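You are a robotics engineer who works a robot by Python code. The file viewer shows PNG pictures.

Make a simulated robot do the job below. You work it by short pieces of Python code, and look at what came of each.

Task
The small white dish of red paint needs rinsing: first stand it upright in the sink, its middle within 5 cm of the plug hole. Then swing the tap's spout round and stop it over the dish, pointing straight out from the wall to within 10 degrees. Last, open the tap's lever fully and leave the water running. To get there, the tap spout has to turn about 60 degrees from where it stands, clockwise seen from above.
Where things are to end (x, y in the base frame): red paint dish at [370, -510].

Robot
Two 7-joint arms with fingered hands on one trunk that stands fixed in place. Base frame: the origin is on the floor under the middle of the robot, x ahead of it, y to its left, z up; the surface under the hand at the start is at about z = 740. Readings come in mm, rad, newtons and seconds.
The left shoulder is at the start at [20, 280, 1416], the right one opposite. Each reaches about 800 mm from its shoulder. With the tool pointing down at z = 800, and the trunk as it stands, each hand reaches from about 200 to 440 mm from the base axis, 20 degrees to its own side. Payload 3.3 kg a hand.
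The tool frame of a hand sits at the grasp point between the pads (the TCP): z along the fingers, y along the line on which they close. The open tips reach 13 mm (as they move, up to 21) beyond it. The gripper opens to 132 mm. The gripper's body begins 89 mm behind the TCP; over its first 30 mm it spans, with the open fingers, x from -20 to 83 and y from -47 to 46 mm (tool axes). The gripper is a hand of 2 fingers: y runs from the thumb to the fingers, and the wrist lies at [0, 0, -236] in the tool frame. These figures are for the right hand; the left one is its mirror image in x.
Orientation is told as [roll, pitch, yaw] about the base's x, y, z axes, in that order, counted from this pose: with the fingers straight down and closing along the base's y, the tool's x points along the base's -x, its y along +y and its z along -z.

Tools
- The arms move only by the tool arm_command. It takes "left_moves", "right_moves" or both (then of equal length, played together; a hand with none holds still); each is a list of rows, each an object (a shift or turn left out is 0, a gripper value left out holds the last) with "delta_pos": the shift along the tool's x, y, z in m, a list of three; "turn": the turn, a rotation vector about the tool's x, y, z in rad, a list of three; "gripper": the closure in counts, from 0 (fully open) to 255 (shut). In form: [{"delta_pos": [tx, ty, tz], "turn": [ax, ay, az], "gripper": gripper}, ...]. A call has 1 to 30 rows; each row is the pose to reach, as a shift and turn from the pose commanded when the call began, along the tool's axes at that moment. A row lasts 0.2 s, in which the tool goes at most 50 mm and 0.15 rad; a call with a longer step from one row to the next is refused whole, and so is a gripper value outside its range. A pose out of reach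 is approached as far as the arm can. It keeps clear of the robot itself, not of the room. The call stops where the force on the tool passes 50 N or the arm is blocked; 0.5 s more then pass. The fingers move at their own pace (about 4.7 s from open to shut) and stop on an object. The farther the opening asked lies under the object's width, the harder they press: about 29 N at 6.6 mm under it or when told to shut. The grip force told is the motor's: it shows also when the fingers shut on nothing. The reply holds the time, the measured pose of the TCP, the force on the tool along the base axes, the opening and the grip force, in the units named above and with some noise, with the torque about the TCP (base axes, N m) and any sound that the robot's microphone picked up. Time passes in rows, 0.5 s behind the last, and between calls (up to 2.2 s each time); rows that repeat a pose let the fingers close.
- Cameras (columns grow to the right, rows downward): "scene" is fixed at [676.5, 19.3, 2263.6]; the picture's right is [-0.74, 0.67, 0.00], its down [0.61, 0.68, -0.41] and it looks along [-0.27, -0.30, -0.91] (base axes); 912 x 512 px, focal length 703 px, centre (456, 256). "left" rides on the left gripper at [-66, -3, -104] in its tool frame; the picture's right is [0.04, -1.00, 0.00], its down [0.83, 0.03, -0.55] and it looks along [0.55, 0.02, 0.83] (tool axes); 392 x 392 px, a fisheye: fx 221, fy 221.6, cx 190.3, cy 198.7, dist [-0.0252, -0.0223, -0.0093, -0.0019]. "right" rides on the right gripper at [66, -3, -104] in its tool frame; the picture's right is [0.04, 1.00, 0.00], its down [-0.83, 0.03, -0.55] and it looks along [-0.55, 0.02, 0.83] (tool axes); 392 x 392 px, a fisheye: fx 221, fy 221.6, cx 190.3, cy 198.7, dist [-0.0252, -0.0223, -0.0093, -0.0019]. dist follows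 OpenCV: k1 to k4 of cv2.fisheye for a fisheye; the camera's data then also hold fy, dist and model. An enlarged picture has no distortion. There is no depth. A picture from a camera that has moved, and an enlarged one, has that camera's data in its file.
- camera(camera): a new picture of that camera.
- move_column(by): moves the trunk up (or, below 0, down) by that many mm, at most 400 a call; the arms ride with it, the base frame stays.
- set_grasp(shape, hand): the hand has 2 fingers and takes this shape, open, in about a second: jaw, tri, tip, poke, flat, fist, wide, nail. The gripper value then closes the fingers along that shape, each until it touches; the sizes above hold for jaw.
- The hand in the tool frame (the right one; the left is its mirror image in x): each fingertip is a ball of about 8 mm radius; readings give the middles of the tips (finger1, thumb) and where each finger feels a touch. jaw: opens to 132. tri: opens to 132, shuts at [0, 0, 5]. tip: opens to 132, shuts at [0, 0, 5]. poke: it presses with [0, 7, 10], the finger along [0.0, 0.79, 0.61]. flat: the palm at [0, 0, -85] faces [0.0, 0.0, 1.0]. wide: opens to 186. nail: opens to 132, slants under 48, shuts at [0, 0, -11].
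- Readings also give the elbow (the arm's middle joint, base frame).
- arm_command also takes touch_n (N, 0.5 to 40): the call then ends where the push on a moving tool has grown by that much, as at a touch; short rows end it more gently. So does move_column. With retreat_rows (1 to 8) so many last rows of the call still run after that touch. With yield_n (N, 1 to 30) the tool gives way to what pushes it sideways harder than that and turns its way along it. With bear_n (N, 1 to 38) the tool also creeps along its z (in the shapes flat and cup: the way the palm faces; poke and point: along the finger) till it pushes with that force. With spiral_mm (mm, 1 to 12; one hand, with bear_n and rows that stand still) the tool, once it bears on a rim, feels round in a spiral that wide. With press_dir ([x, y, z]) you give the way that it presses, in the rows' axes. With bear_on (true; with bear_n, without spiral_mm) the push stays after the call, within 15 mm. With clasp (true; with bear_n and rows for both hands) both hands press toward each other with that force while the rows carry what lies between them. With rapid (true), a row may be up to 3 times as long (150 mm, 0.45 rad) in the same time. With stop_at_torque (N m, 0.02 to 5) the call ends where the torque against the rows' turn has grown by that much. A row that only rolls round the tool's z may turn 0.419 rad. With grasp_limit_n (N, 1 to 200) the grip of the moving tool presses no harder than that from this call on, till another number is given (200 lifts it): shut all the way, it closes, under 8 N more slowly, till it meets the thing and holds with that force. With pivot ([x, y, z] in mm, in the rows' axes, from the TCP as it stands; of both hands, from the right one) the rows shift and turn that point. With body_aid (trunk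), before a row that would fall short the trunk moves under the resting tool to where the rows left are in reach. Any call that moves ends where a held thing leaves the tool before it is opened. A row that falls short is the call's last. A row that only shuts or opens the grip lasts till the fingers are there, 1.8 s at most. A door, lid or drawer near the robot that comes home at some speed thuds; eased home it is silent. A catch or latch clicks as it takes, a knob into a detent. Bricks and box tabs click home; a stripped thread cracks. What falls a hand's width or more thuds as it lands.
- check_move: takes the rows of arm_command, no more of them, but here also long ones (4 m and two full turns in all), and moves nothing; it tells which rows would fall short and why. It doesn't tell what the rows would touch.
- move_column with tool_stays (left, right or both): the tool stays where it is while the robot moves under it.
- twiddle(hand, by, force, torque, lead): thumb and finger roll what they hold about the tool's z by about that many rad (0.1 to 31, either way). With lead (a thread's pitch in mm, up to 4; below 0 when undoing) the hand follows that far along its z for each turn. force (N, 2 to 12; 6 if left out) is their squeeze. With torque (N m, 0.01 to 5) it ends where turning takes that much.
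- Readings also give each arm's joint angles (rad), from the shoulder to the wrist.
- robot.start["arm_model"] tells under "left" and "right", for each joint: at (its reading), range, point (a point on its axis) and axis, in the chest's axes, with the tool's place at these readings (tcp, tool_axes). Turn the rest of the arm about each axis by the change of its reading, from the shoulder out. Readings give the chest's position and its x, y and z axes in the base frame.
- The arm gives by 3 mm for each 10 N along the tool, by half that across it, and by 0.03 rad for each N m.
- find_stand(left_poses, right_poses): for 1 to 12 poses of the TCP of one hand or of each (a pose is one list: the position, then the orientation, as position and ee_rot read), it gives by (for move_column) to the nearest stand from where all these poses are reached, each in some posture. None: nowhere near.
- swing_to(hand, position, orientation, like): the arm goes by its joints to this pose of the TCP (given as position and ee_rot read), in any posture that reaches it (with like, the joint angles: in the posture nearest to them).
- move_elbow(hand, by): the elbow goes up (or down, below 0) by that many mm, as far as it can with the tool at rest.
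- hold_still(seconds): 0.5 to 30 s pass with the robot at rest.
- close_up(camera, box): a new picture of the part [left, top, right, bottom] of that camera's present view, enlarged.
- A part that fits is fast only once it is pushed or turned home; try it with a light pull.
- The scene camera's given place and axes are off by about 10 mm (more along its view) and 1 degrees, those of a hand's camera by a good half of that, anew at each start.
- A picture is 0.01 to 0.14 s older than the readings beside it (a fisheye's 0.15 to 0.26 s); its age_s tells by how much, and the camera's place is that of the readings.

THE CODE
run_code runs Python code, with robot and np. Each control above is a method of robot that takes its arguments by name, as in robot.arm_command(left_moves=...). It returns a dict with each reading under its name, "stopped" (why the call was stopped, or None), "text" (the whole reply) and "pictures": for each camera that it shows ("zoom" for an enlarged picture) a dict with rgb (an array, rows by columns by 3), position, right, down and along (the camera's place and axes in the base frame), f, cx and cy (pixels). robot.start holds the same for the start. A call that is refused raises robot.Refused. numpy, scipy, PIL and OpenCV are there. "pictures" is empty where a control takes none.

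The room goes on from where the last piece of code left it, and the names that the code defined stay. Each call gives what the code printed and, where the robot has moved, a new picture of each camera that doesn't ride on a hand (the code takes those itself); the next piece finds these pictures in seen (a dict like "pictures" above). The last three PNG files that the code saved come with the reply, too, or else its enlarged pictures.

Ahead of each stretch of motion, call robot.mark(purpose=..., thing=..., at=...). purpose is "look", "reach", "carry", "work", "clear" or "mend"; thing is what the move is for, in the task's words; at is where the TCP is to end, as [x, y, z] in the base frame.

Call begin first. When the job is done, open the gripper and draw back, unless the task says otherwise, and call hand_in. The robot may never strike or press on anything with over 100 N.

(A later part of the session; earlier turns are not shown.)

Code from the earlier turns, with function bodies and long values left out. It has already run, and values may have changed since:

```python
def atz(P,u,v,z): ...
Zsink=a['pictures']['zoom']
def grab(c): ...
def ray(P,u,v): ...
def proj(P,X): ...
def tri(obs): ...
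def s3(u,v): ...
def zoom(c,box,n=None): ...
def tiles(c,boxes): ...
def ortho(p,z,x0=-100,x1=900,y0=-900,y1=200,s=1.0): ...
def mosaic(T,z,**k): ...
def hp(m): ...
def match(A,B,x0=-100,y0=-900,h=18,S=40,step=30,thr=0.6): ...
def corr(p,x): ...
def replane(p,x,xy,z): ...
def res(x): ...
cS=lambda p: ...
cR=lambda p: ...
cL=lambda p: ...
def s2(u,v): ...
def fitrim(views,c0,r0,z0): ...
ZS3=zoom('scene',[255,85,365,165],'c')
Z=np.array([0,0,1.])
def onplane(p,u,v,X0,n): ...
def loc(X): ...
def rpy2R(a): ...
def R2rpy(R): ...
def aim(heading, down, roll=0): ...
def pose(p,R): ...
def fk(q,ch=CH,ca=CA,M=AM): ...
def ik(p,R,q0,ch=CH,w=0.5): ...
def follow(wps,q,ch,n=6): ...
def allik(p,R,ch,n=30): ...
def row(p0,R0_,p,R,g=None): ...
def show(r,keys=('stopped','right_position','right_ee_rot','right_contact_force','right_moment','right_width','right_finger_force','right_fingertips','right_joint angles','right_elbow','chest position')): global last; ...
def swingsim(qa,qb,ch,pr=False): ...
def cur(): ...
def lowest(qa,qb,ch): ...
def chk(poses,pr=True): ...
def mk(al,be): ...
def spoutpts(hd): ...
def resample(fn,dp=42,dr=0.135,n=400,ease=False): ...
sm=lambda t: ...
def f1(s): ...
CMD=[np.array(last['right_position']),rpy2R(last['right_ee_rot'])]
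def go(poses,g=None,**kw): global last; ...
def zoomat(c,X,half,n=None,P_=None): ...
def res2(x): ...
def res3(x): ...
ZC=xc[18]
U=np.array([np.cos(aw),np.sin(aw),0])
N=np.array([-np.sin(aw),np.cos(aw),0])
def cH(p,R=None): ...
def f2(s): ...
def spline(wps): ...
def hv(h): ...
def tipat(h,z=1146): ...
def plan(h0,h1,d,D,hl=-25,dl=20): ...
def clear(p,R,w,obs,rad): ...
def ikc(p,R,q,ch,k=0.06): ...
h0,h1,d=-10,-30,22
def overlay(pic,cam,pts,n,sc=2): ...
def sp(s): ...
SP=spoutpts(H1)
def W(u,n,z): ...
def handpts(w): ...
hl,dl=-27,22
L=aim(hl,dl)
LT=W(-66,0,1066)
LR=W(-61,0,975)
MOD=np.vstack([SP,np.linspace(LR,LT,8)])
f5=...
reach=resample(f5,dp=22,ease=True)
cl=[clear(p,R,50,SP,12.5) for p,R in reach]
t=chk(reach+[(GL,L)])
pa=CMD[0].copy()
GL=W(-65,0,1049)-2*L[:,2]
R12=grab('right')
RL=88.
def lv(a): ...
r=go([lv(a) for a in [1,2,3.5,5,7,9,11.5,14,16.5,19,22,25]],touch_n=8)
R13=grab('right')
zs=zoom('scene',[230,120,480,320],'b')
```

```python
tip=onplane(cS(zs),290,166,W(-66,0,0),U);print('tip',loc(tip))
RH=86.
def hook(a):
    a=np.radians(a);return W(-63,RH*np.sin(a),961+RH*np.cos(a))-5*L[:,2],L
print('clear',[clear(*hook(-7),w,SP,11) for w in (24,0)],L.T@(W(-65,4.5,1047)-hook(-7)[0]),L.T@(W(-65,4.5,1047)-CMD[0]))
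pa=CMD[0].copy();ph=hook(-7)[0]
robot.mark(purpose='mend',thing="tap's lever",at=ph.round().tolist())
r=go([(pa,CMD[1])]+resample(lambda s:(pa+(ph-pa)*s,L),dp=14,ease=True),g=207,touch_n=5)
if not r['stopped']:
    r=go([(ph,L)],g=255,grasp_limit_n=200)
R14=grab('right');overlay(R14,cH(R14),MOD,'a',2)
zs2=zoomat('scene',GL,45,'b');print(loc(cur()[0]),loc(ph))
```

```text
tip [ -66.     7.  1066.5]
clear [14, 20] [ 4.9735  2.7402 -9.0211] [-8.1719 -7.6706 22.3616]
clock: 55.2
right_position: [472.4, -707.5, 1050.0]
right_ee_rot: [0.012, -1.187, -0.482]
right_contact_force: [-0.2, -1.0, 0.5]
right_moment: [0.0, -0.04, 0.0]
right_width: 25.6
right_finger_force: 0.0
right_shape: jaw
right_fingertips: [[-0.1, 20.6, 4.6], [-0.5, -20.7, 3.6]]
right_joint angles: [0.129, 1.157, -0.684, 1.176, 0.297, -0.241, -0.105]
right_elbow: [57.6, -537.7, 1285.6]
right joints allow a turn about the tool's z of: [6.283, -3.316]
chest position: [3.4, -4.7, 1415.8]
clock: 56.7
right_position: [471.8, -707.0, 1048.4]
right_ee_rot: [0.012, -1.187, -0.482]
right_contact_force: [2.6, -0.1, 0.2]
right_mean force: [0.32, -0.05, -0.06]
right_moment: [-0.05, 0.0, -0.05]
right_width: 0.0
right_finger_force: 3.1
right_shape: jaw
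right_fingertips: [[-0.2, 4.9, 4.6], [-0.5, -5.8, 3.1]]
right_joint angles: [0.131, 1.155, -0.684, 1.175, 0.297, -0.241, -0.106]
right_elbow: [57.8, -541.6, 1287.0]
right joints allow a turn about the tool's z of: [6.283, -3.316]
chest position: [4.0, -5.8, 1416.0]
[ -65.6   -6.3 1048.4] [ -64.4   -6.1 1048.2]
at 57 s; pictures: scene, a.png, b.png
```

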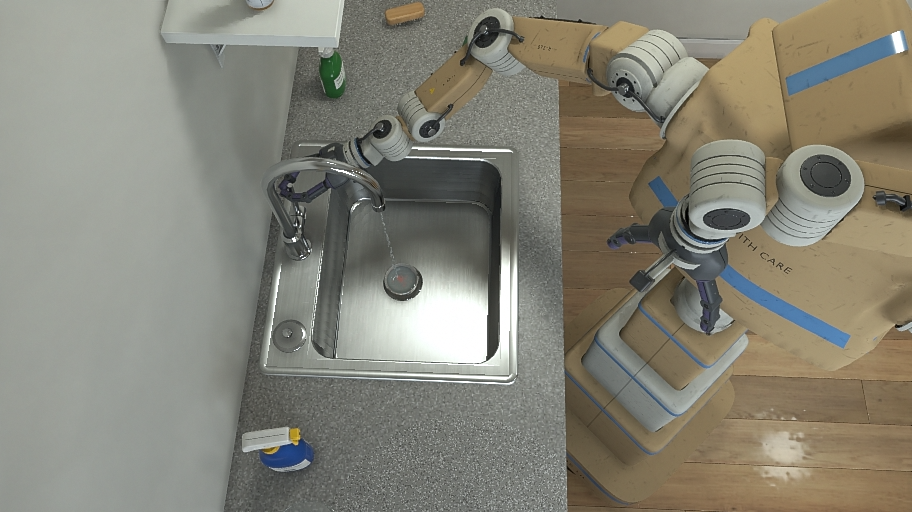

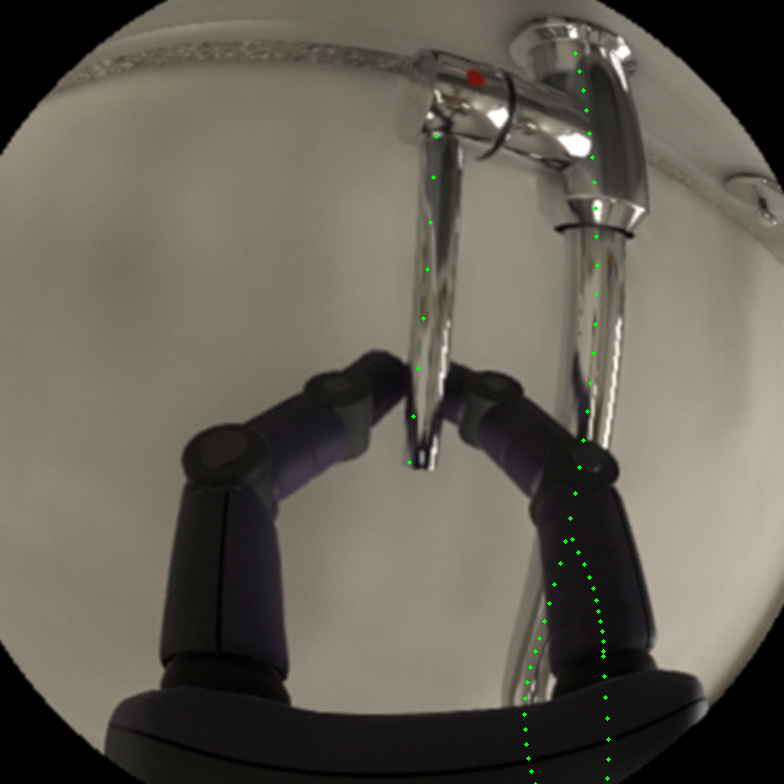

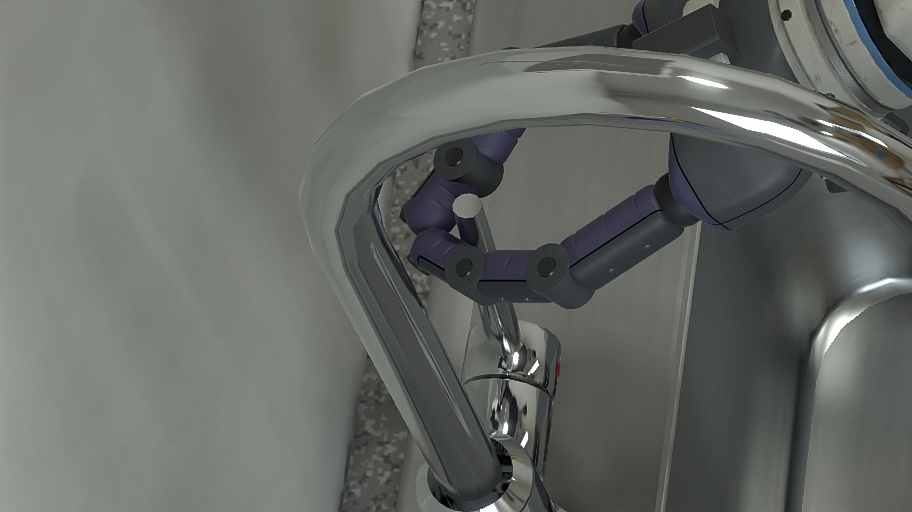

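```python
def hook(a):
    k=min(1,(a+7)/5);a=np.radians(a);return W(-63+2*k,RH*np.sin(a),961+RH*np.cos(a))-5*L[:,2],L
robot.mark(purpose='work',thing="tap's lever",at=hook(40)[0].round().tolist())
r=go([hook(a) for a in np.r_[-6,-5,-4,-3,np.linspace(-1.5,22,14)]],touch_n=16)
def report():
    global zs
    print(loc(cur()[0]),np.array(last['right_contact_force'])@np.c_[U,N,Z])
    Rx=grab('right');overlay(Rx,cH(Rx),MOD,'a',2)
    zs=zoom('scene',[260,140,440,305]);overlay(zs,cS(zs),np.array([W(-66,105.5*np.sin(a),961+105.5*np.cos(a)) for a in np.radians(np.arange(0,91,10))]),'b',2)
report()
```

```text
clock: 61.3
right_position: [445.8, -677.8, 1043.3]
right_ee_rot: [0.006, -1.19, -0.483]
right_contact_force: [2.9, -6.2, 0.4]
right_moment: [0.0, -0.02, 0.03]
right_width: 0.0
right_finger_force: 29.4
right_shape: jaw
right_fingertips: [[-0.1, 5.9, 5.9], [-0.6, -2.7, 2.1]]
right_joint angles: [-0.028, 1.215, -0.691, 1.375, 0.442, -0.372, -0.101]
right_elbow: [37.1, -547.8, 1300.7]
right joints allow a turn about the tool's z of: [6.283, -3.142]
chest position: [2.9, -6.1, 1414.5]
[ -63.4   32.8 1043.3] [-2.3278 -6.4367  0.4   ]
at 62 s; pictures: scene, a.png, b.png
```

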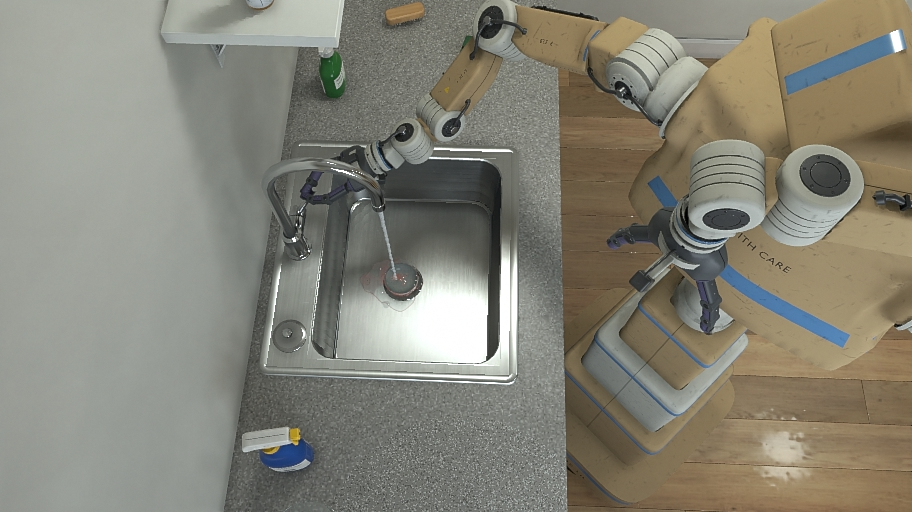

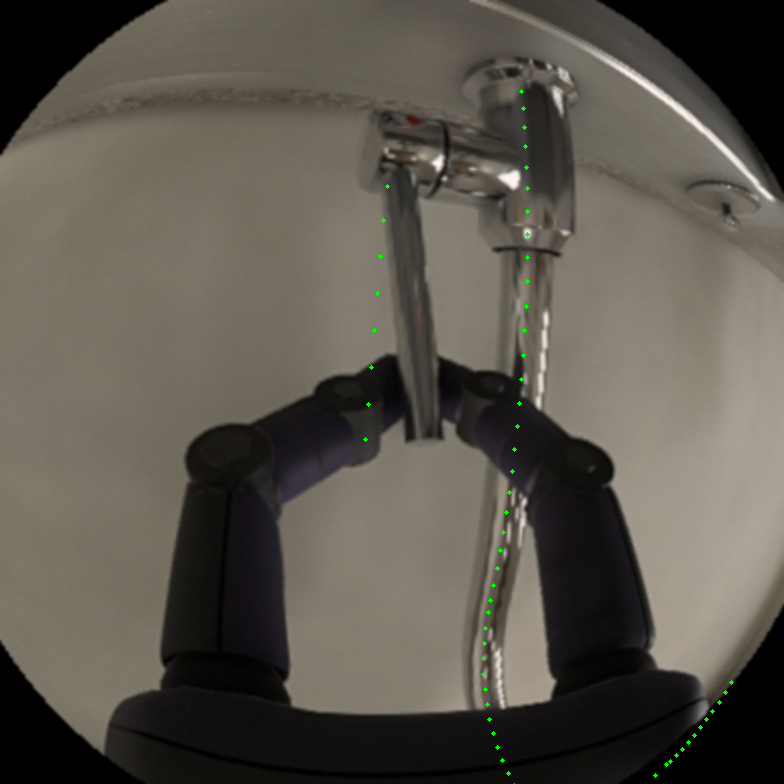

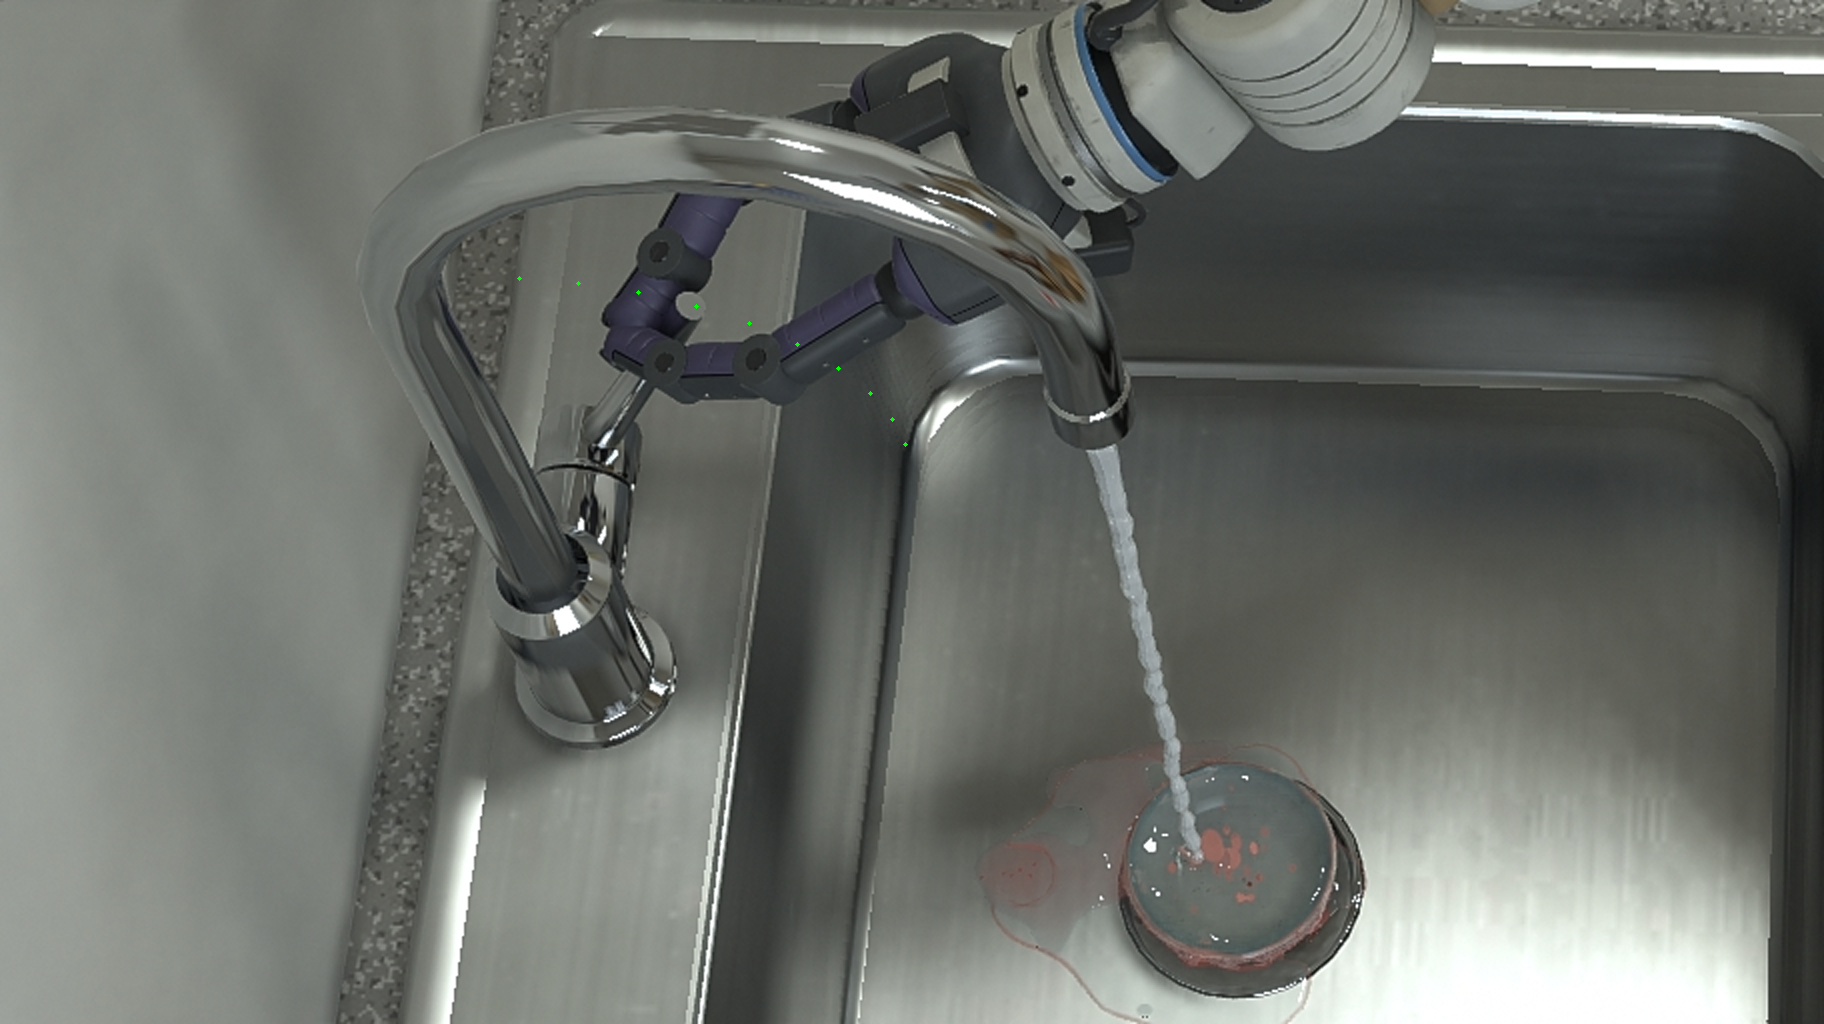

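```python
CMD[:]=list(hook(22))
r=go([hook(22+1.5*i) for i in range(1,31)],touch_n=7)
report()
```

```text
clock: 66.7
right_position: [434.7, -667.1, 1038.4]
right_ee_rot: [0.009, -1.197, -0.489]
right_contact_force: [0.8, -3.0, 2.0]
right_moment: [-0.01, -0.02, 0.07]
right_width: 0.0
right_finger_force: 29.4
right_shape: jaw
right_fingertips: [[-0.1, 5.9, 5.9], [-0.6, -2.7, 2.1]]
right_joint angles: [-0.068, 1.204, -0.7, 1.408, 0.504, -0.394, -0.124]
right_elbow: [34.0, -546.6, 1292.1]
right joints allow a turn about the tool's z of: [6.283, -3.142]
chest position: [2.8, -4.0, 1416.0]
stopped in row 11 (right hand): the force on the tool changed by as much as was asked; the commanded pose now lies on the row's line, as far along as the tool got
[ -63.7   48.2 1038.4] [-1.5533 -2.6884  2.    ]
at 67 s; pictures: scene, a.png, b.png
```

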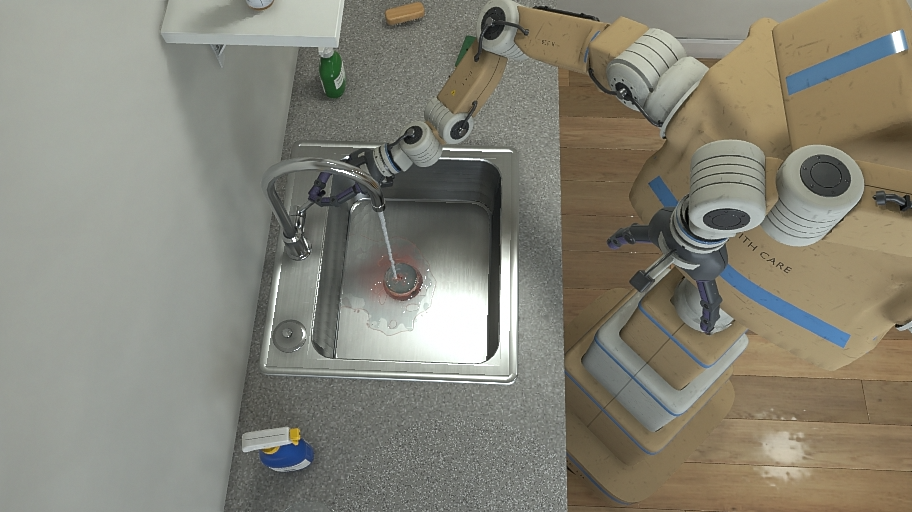

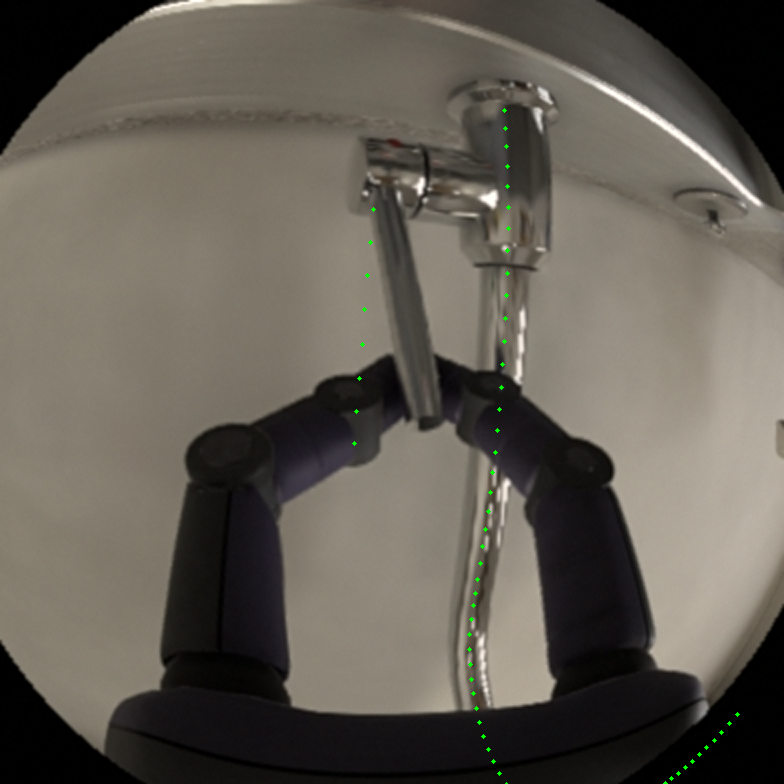

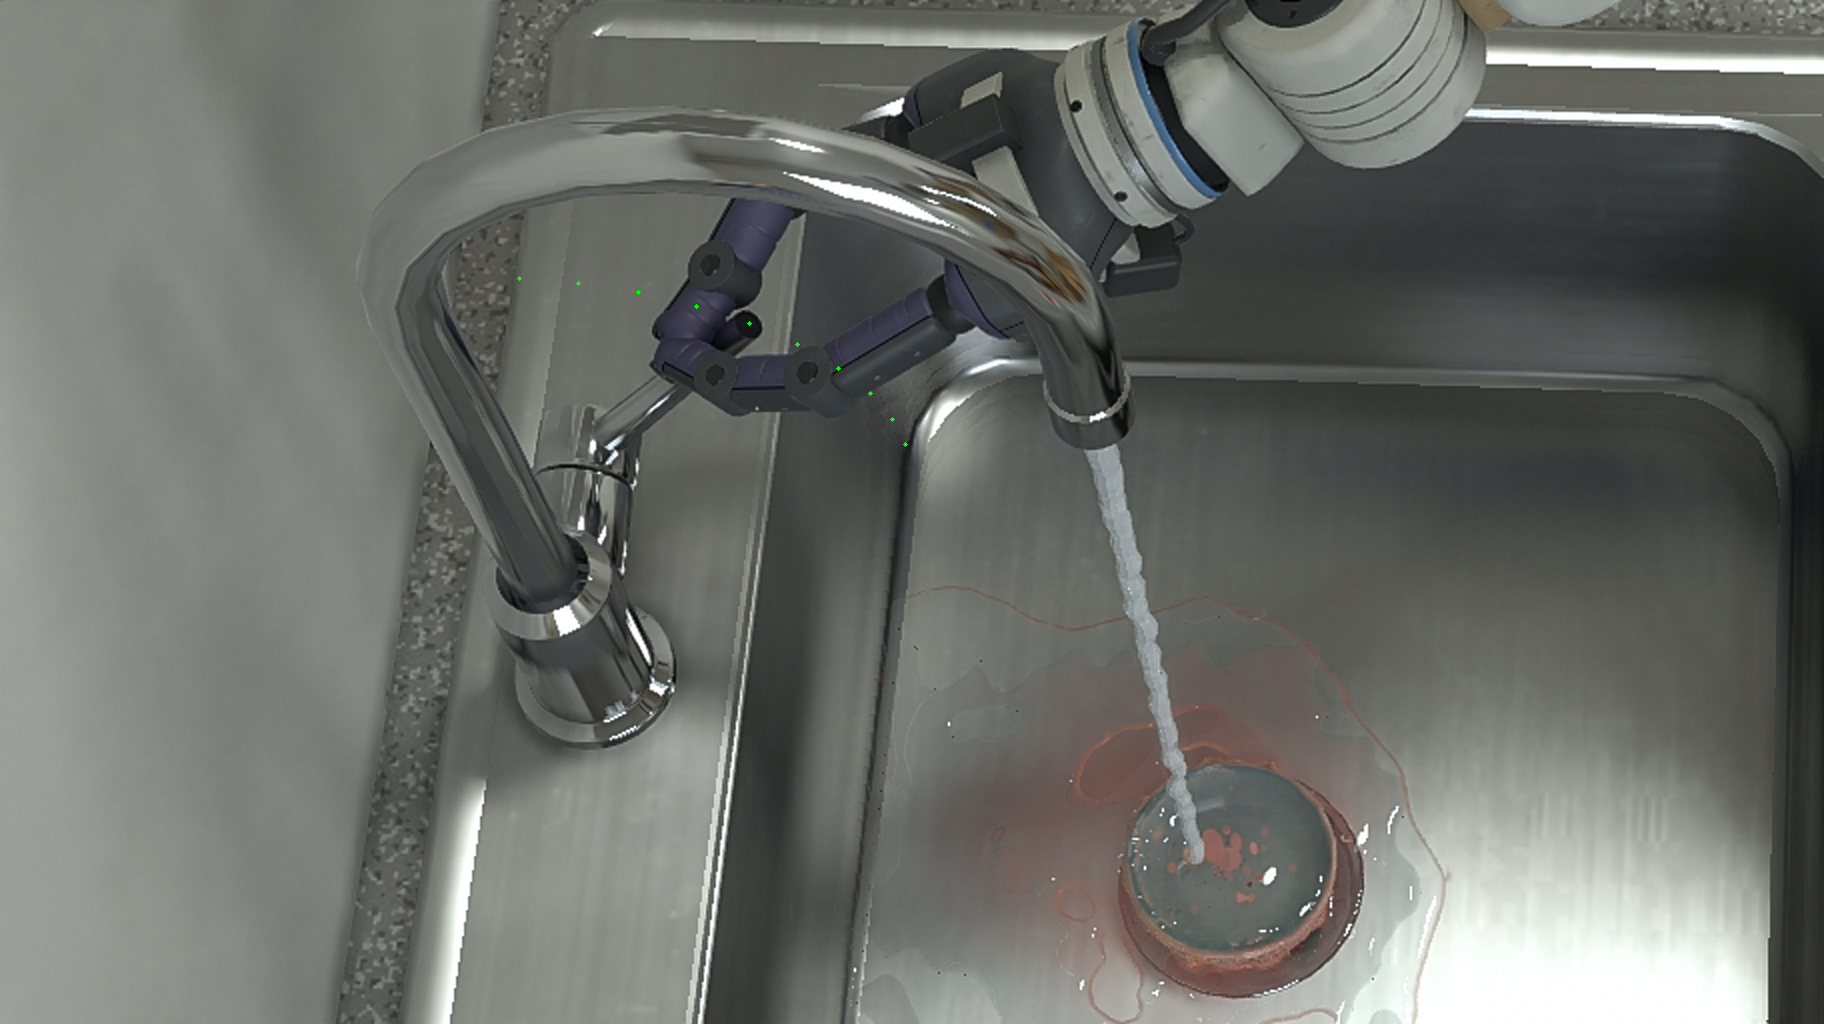

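```python
pa=CMD[0].copy();Ra=CMD[1].copy()
r=go([(pa+hook(32+1.0*i)[0]-hook(32)[0],Ra) for i in range(1,21)],touch_n=17)
report()
```

```text
clock: 72.0
right_position: [434.5, -664.9, 1037.5]
right_ee_rot: [0.005, -1.2, -0.48]
right_contact_force: [3.7, -1.8, 1.9]
right_moment: [0.01, 0.04, -0.04]
right_width: 0.1
right_finger_force: 28.7
right_shape: jaw
right_fingertips: [[0.5, 3.0, 4.3], [-0.3, -5.9, 2.0]]
right_joint angles: [-0.075, 1.203, -0.698, 1.412, 0.515, -0.394, -0.131]
right_elbow: [30.9, -545.9, 1295.0]
right joints allow a turn about the tool's z of: [6.283, -3.142]
chest position: [2.8, -3.5, 1416.0]
stopped in row 11 (right hand): the force on the tool changed by as much as was asked; the commanded pose now lies on the row's line, as far along as the tool got
[ -62.3   49.9 1037.5] [ 1.3469 -3.8879  1.9   ]
at 72 s; pictures: scene, a.png, b.png
```

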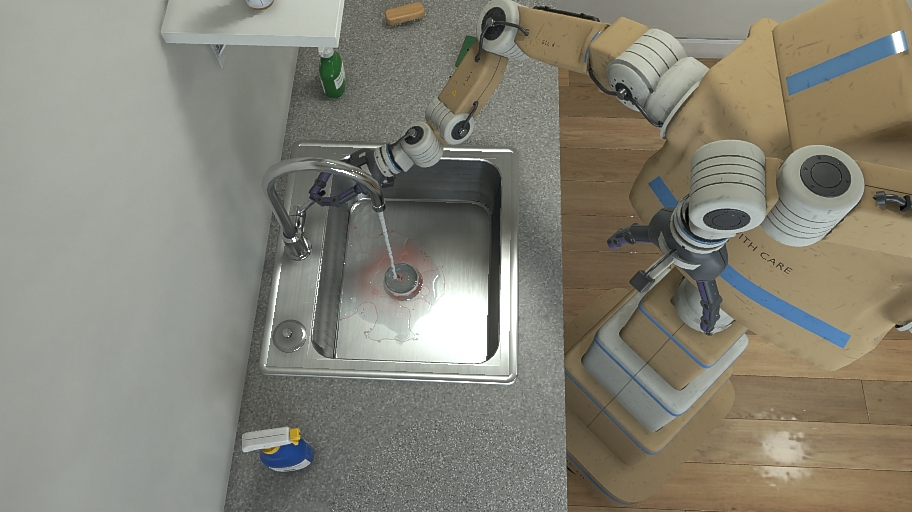

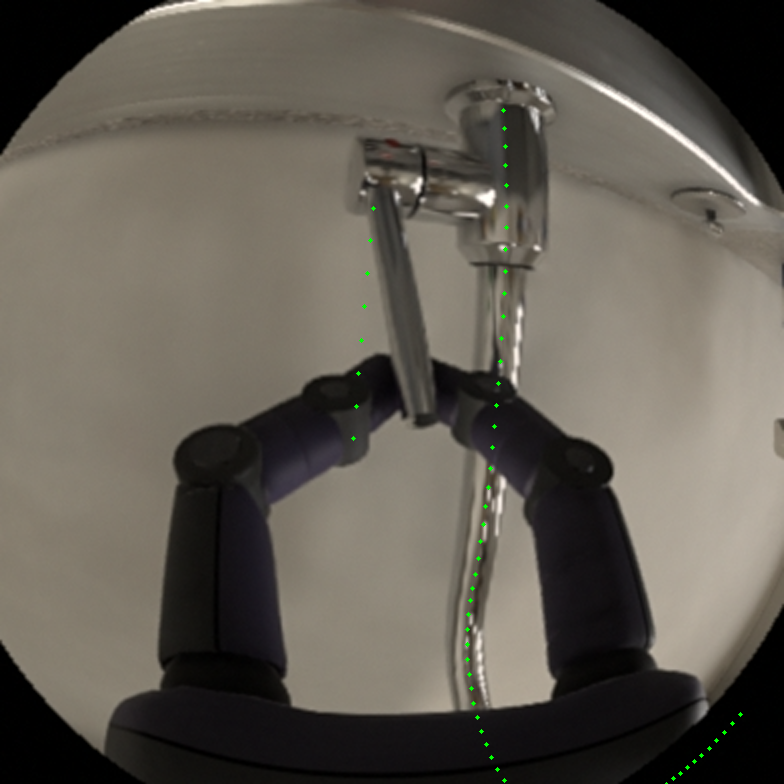

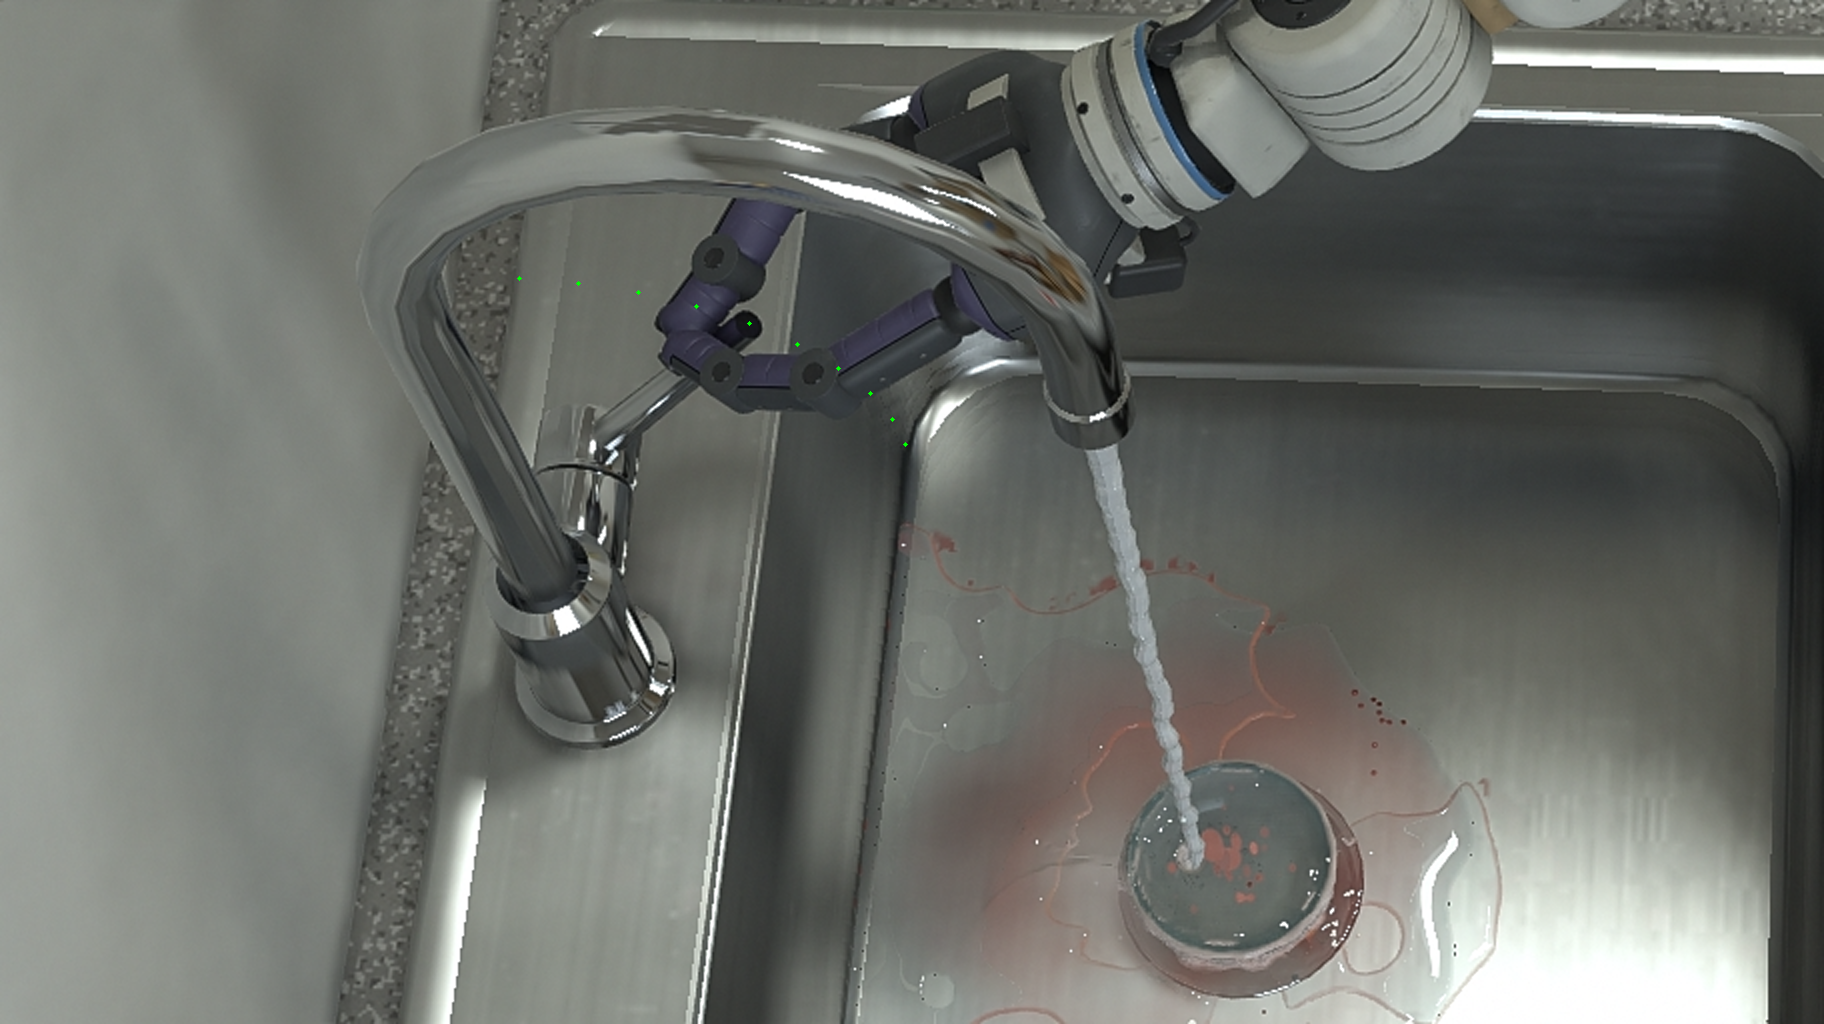

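```python
a=np.radians(39.5)
LEV=np.array([W(-60-6*t/105,t*np.sin(a),961+t*np.cos(a)) for t in np.arange(15,106,3)])
STR=np.vstack([SP,[W(0,191,z) for z in range(760,1110,10)]])
f6=spline([(CMD[0],(hl,dl,0)),(W(-72,92,1054),(hl,dl,0)),(W(-165,185,1105),(hl,dl,0))])
back=resample(f6,dp=28,ease=True)
gs=[185 if i<4 else 100 for i in range(len(back))]
c1=[clear(p,R,37,LEV,4.5) for p,R in back];c2=[clear(p,R,37 if g>150 else 80,STR,12.5) for (p,R),g in zip(back,gs)];print(c1,c2)
t=chk(back)
if min(c1)>5 and min(c2)>20 and t.startswith('every'):
    robot.mark(purpose='clear',thing="tap's lever",at=back[-1][0].round().tolist())
    r=go([(CMD[0].copy(),CMD[1].copy())]+back,g=[185]+gs)
    report()
    zf=zoom('scene',[230,120,480,320]);overlay(zf,cS(zf),SP,'c',1)
```

```text
[14, 11, 12, 27, 43, 64, 87, 108, 125, 137, 141] [44, 39, 28, 23, 17, 30, 47, 63, 77, 87, 90]
every row is in reach
at 75 s; pictures: scene
```

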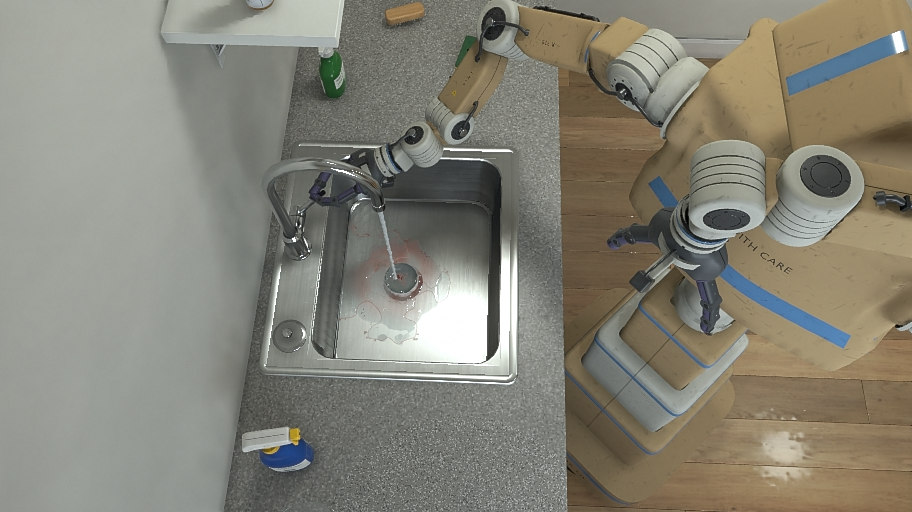

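```python
f6=spline([(CMD[0],(hl,dl,0)),(W(-74,80,1052),(hl,dl,0)),(W(-175,170,1100),(hl,dl,0))])
back=resample(f6,dp=24,ease=True)
gs=[185 if i<6 else 100 for i in range(len(back))]
c1=[clear(p,R,37,LEV,4.5) for p,R in back];c2=[clear(p,R,37 if g>150 else 80,STR,12.5) for (p,R),g in zip(back,gs)];print(c1,c2)
t=chk(back)
if min(c1)>5 and min(c2)>20 and t.startswith('every'):
    robot.mark(purpose='clear',thing="tap's lever",at=back[-1][0].round().tolist())
    r=go([(CMD[0].copy(),CMD[1].copy())]+back,g=[185]+gs)
    report()
    zf=zoom('scene',[230,120,480,320]);overlay(zf,cS(zf),SP,'c',1)
```

```text
[15, 14, 13, 16, 29, 48, 69, 88, 106, 120, 129, 133] [44, 43, 36, 33, 33, 40, 44, 59, 73, 85, 94, 97]
every row is in reach
clock: 82.6
right_position: [271.7, -659.8, 1100.7]
right_ee_rot: [-0.001, -1.178, -0.464]
right_contact_force: [-0.1, 0.1, -0.7]
right_moment: [0.07, 0.02, -0.01]
right_width: 79.6
right_finger_force: 0.0
right_shape: jaw
right_fingertips: [[0.6, 48.2, 4.9], [-0.2, -49.2, 4.5]]
right_joint angles: [-0.653, 1.689, -1.056, 1.855, 1.368, -0.532, 0.007]
right_elbow: [34.4, -574.1, 1415.6]
right joints allow a turn about the tool's z of: [2.967, -2.967]
chest position: [3.1, -4.4, 1415.8]
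[-173.9  168.5 1100.7] [-0.0001  0.1414 -0.7   ]
at 84 s; pictures: scene, a.png, b.png, c.png
```

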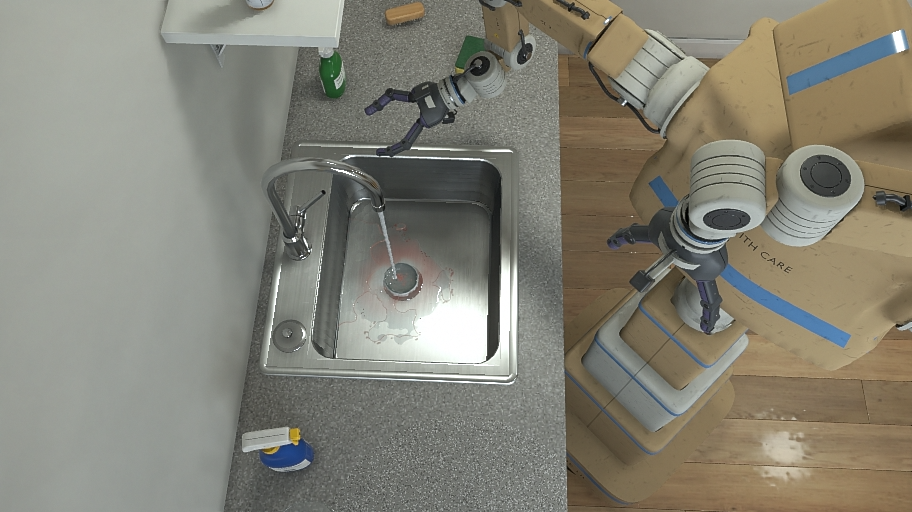

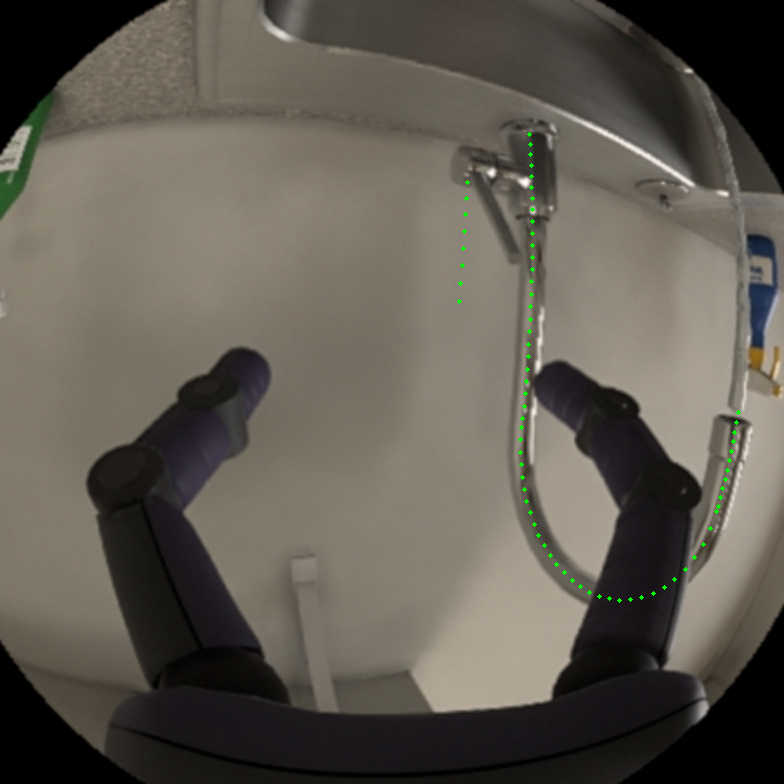

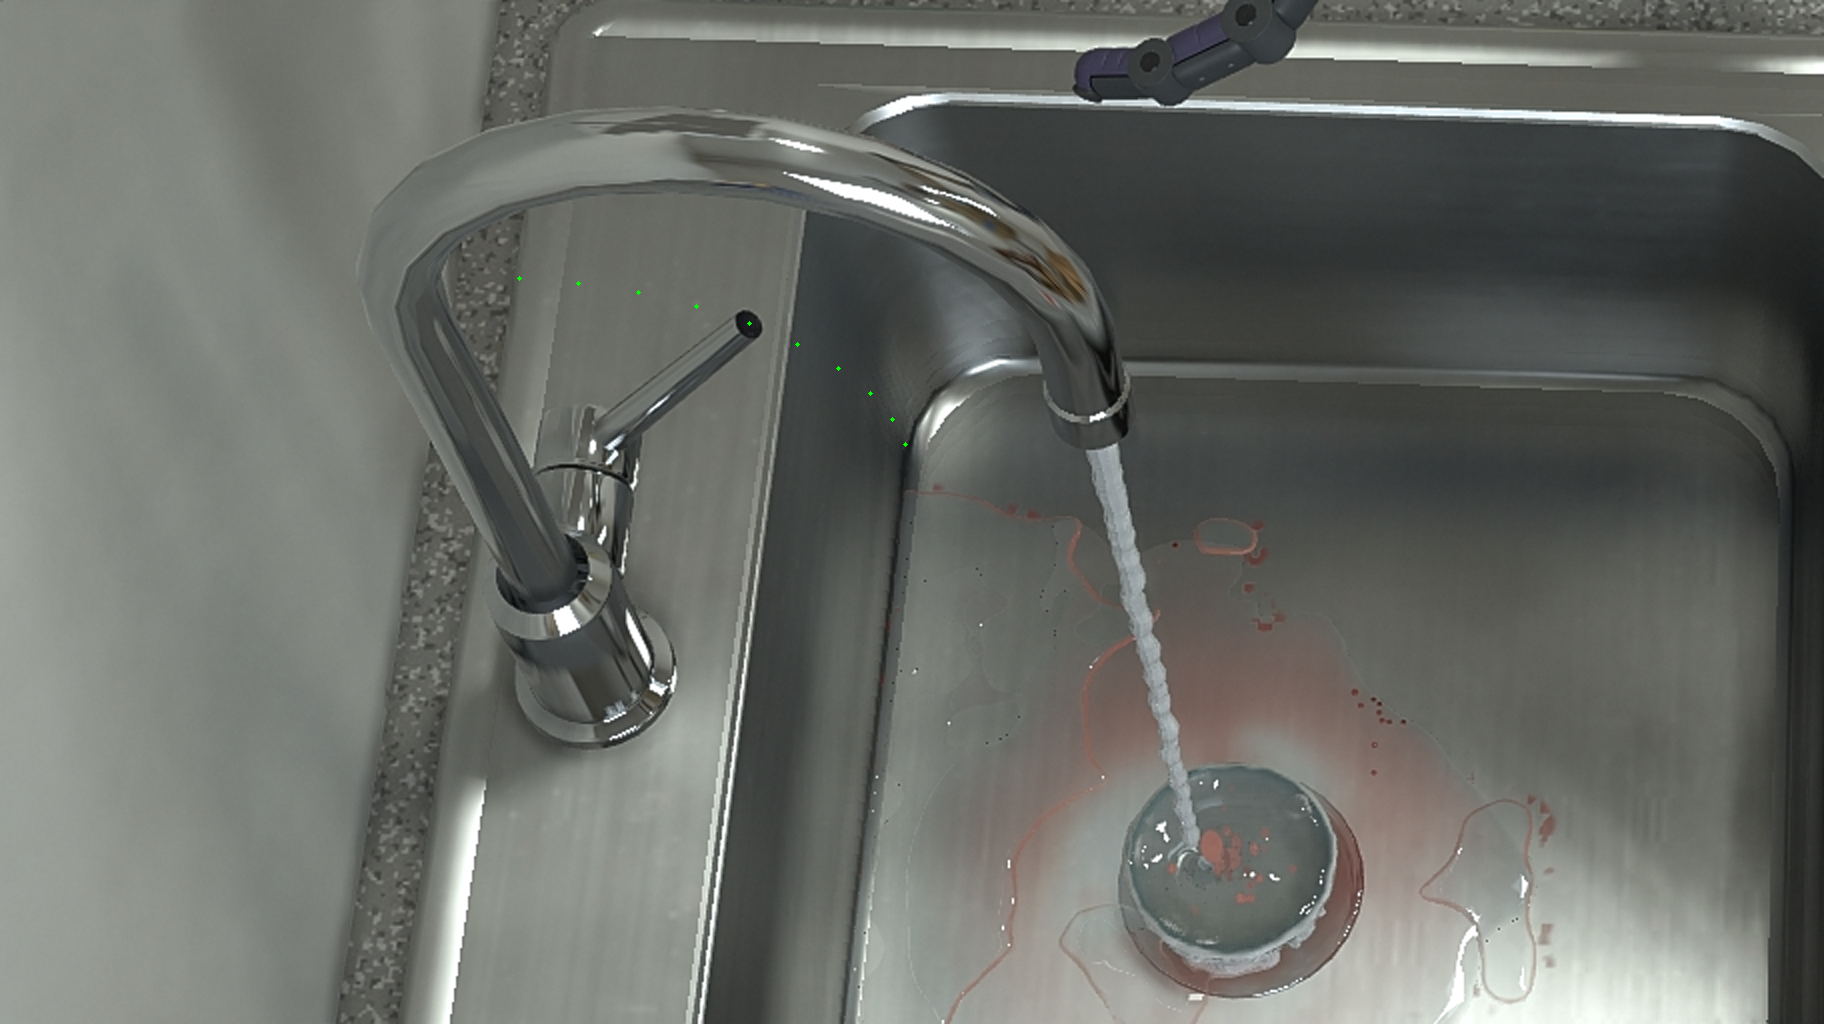

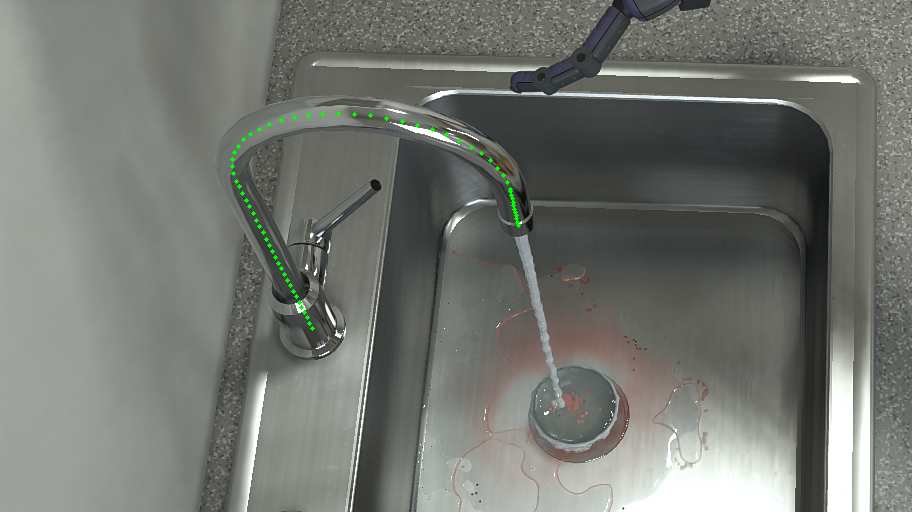

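```python
c=cS(zs)
dish=atz(c,*s2(1231,859),761);ring=atz(c,*s2(1086,385),1132)
hole=atz(cS(Zsink),443.5,297,737)
e1=atz(cS(ZS3),342,3,ZC);e2=atz(cS(Zsink),150,505,ZC);wall=np.degrees(np.arctan2(*(e2-e1)[[1,0]]))
print('dish',dish,'from plug hole',np.linalg.norm((dish-hole)[:2]))
print('spout heading',np.degrees(np.arctan2(*(ring-np.array([514.1,-655,0]))[[1,0]])),'wall normal',wall+90,'tip to dish',np.linalg.norm((ring-dish)[:2]))
```

```text
dish [ 369.7783 -512.8636  761.    ] from plug hole 2.5013403664447256
spout heading 135.44305396868387 wall normal 135.1125907243659 tip to dish 13.067163861397578
at 84 s; pictures: none, as the robot has not moved
```

Request:
hand_in()

```text
Handed in.
```

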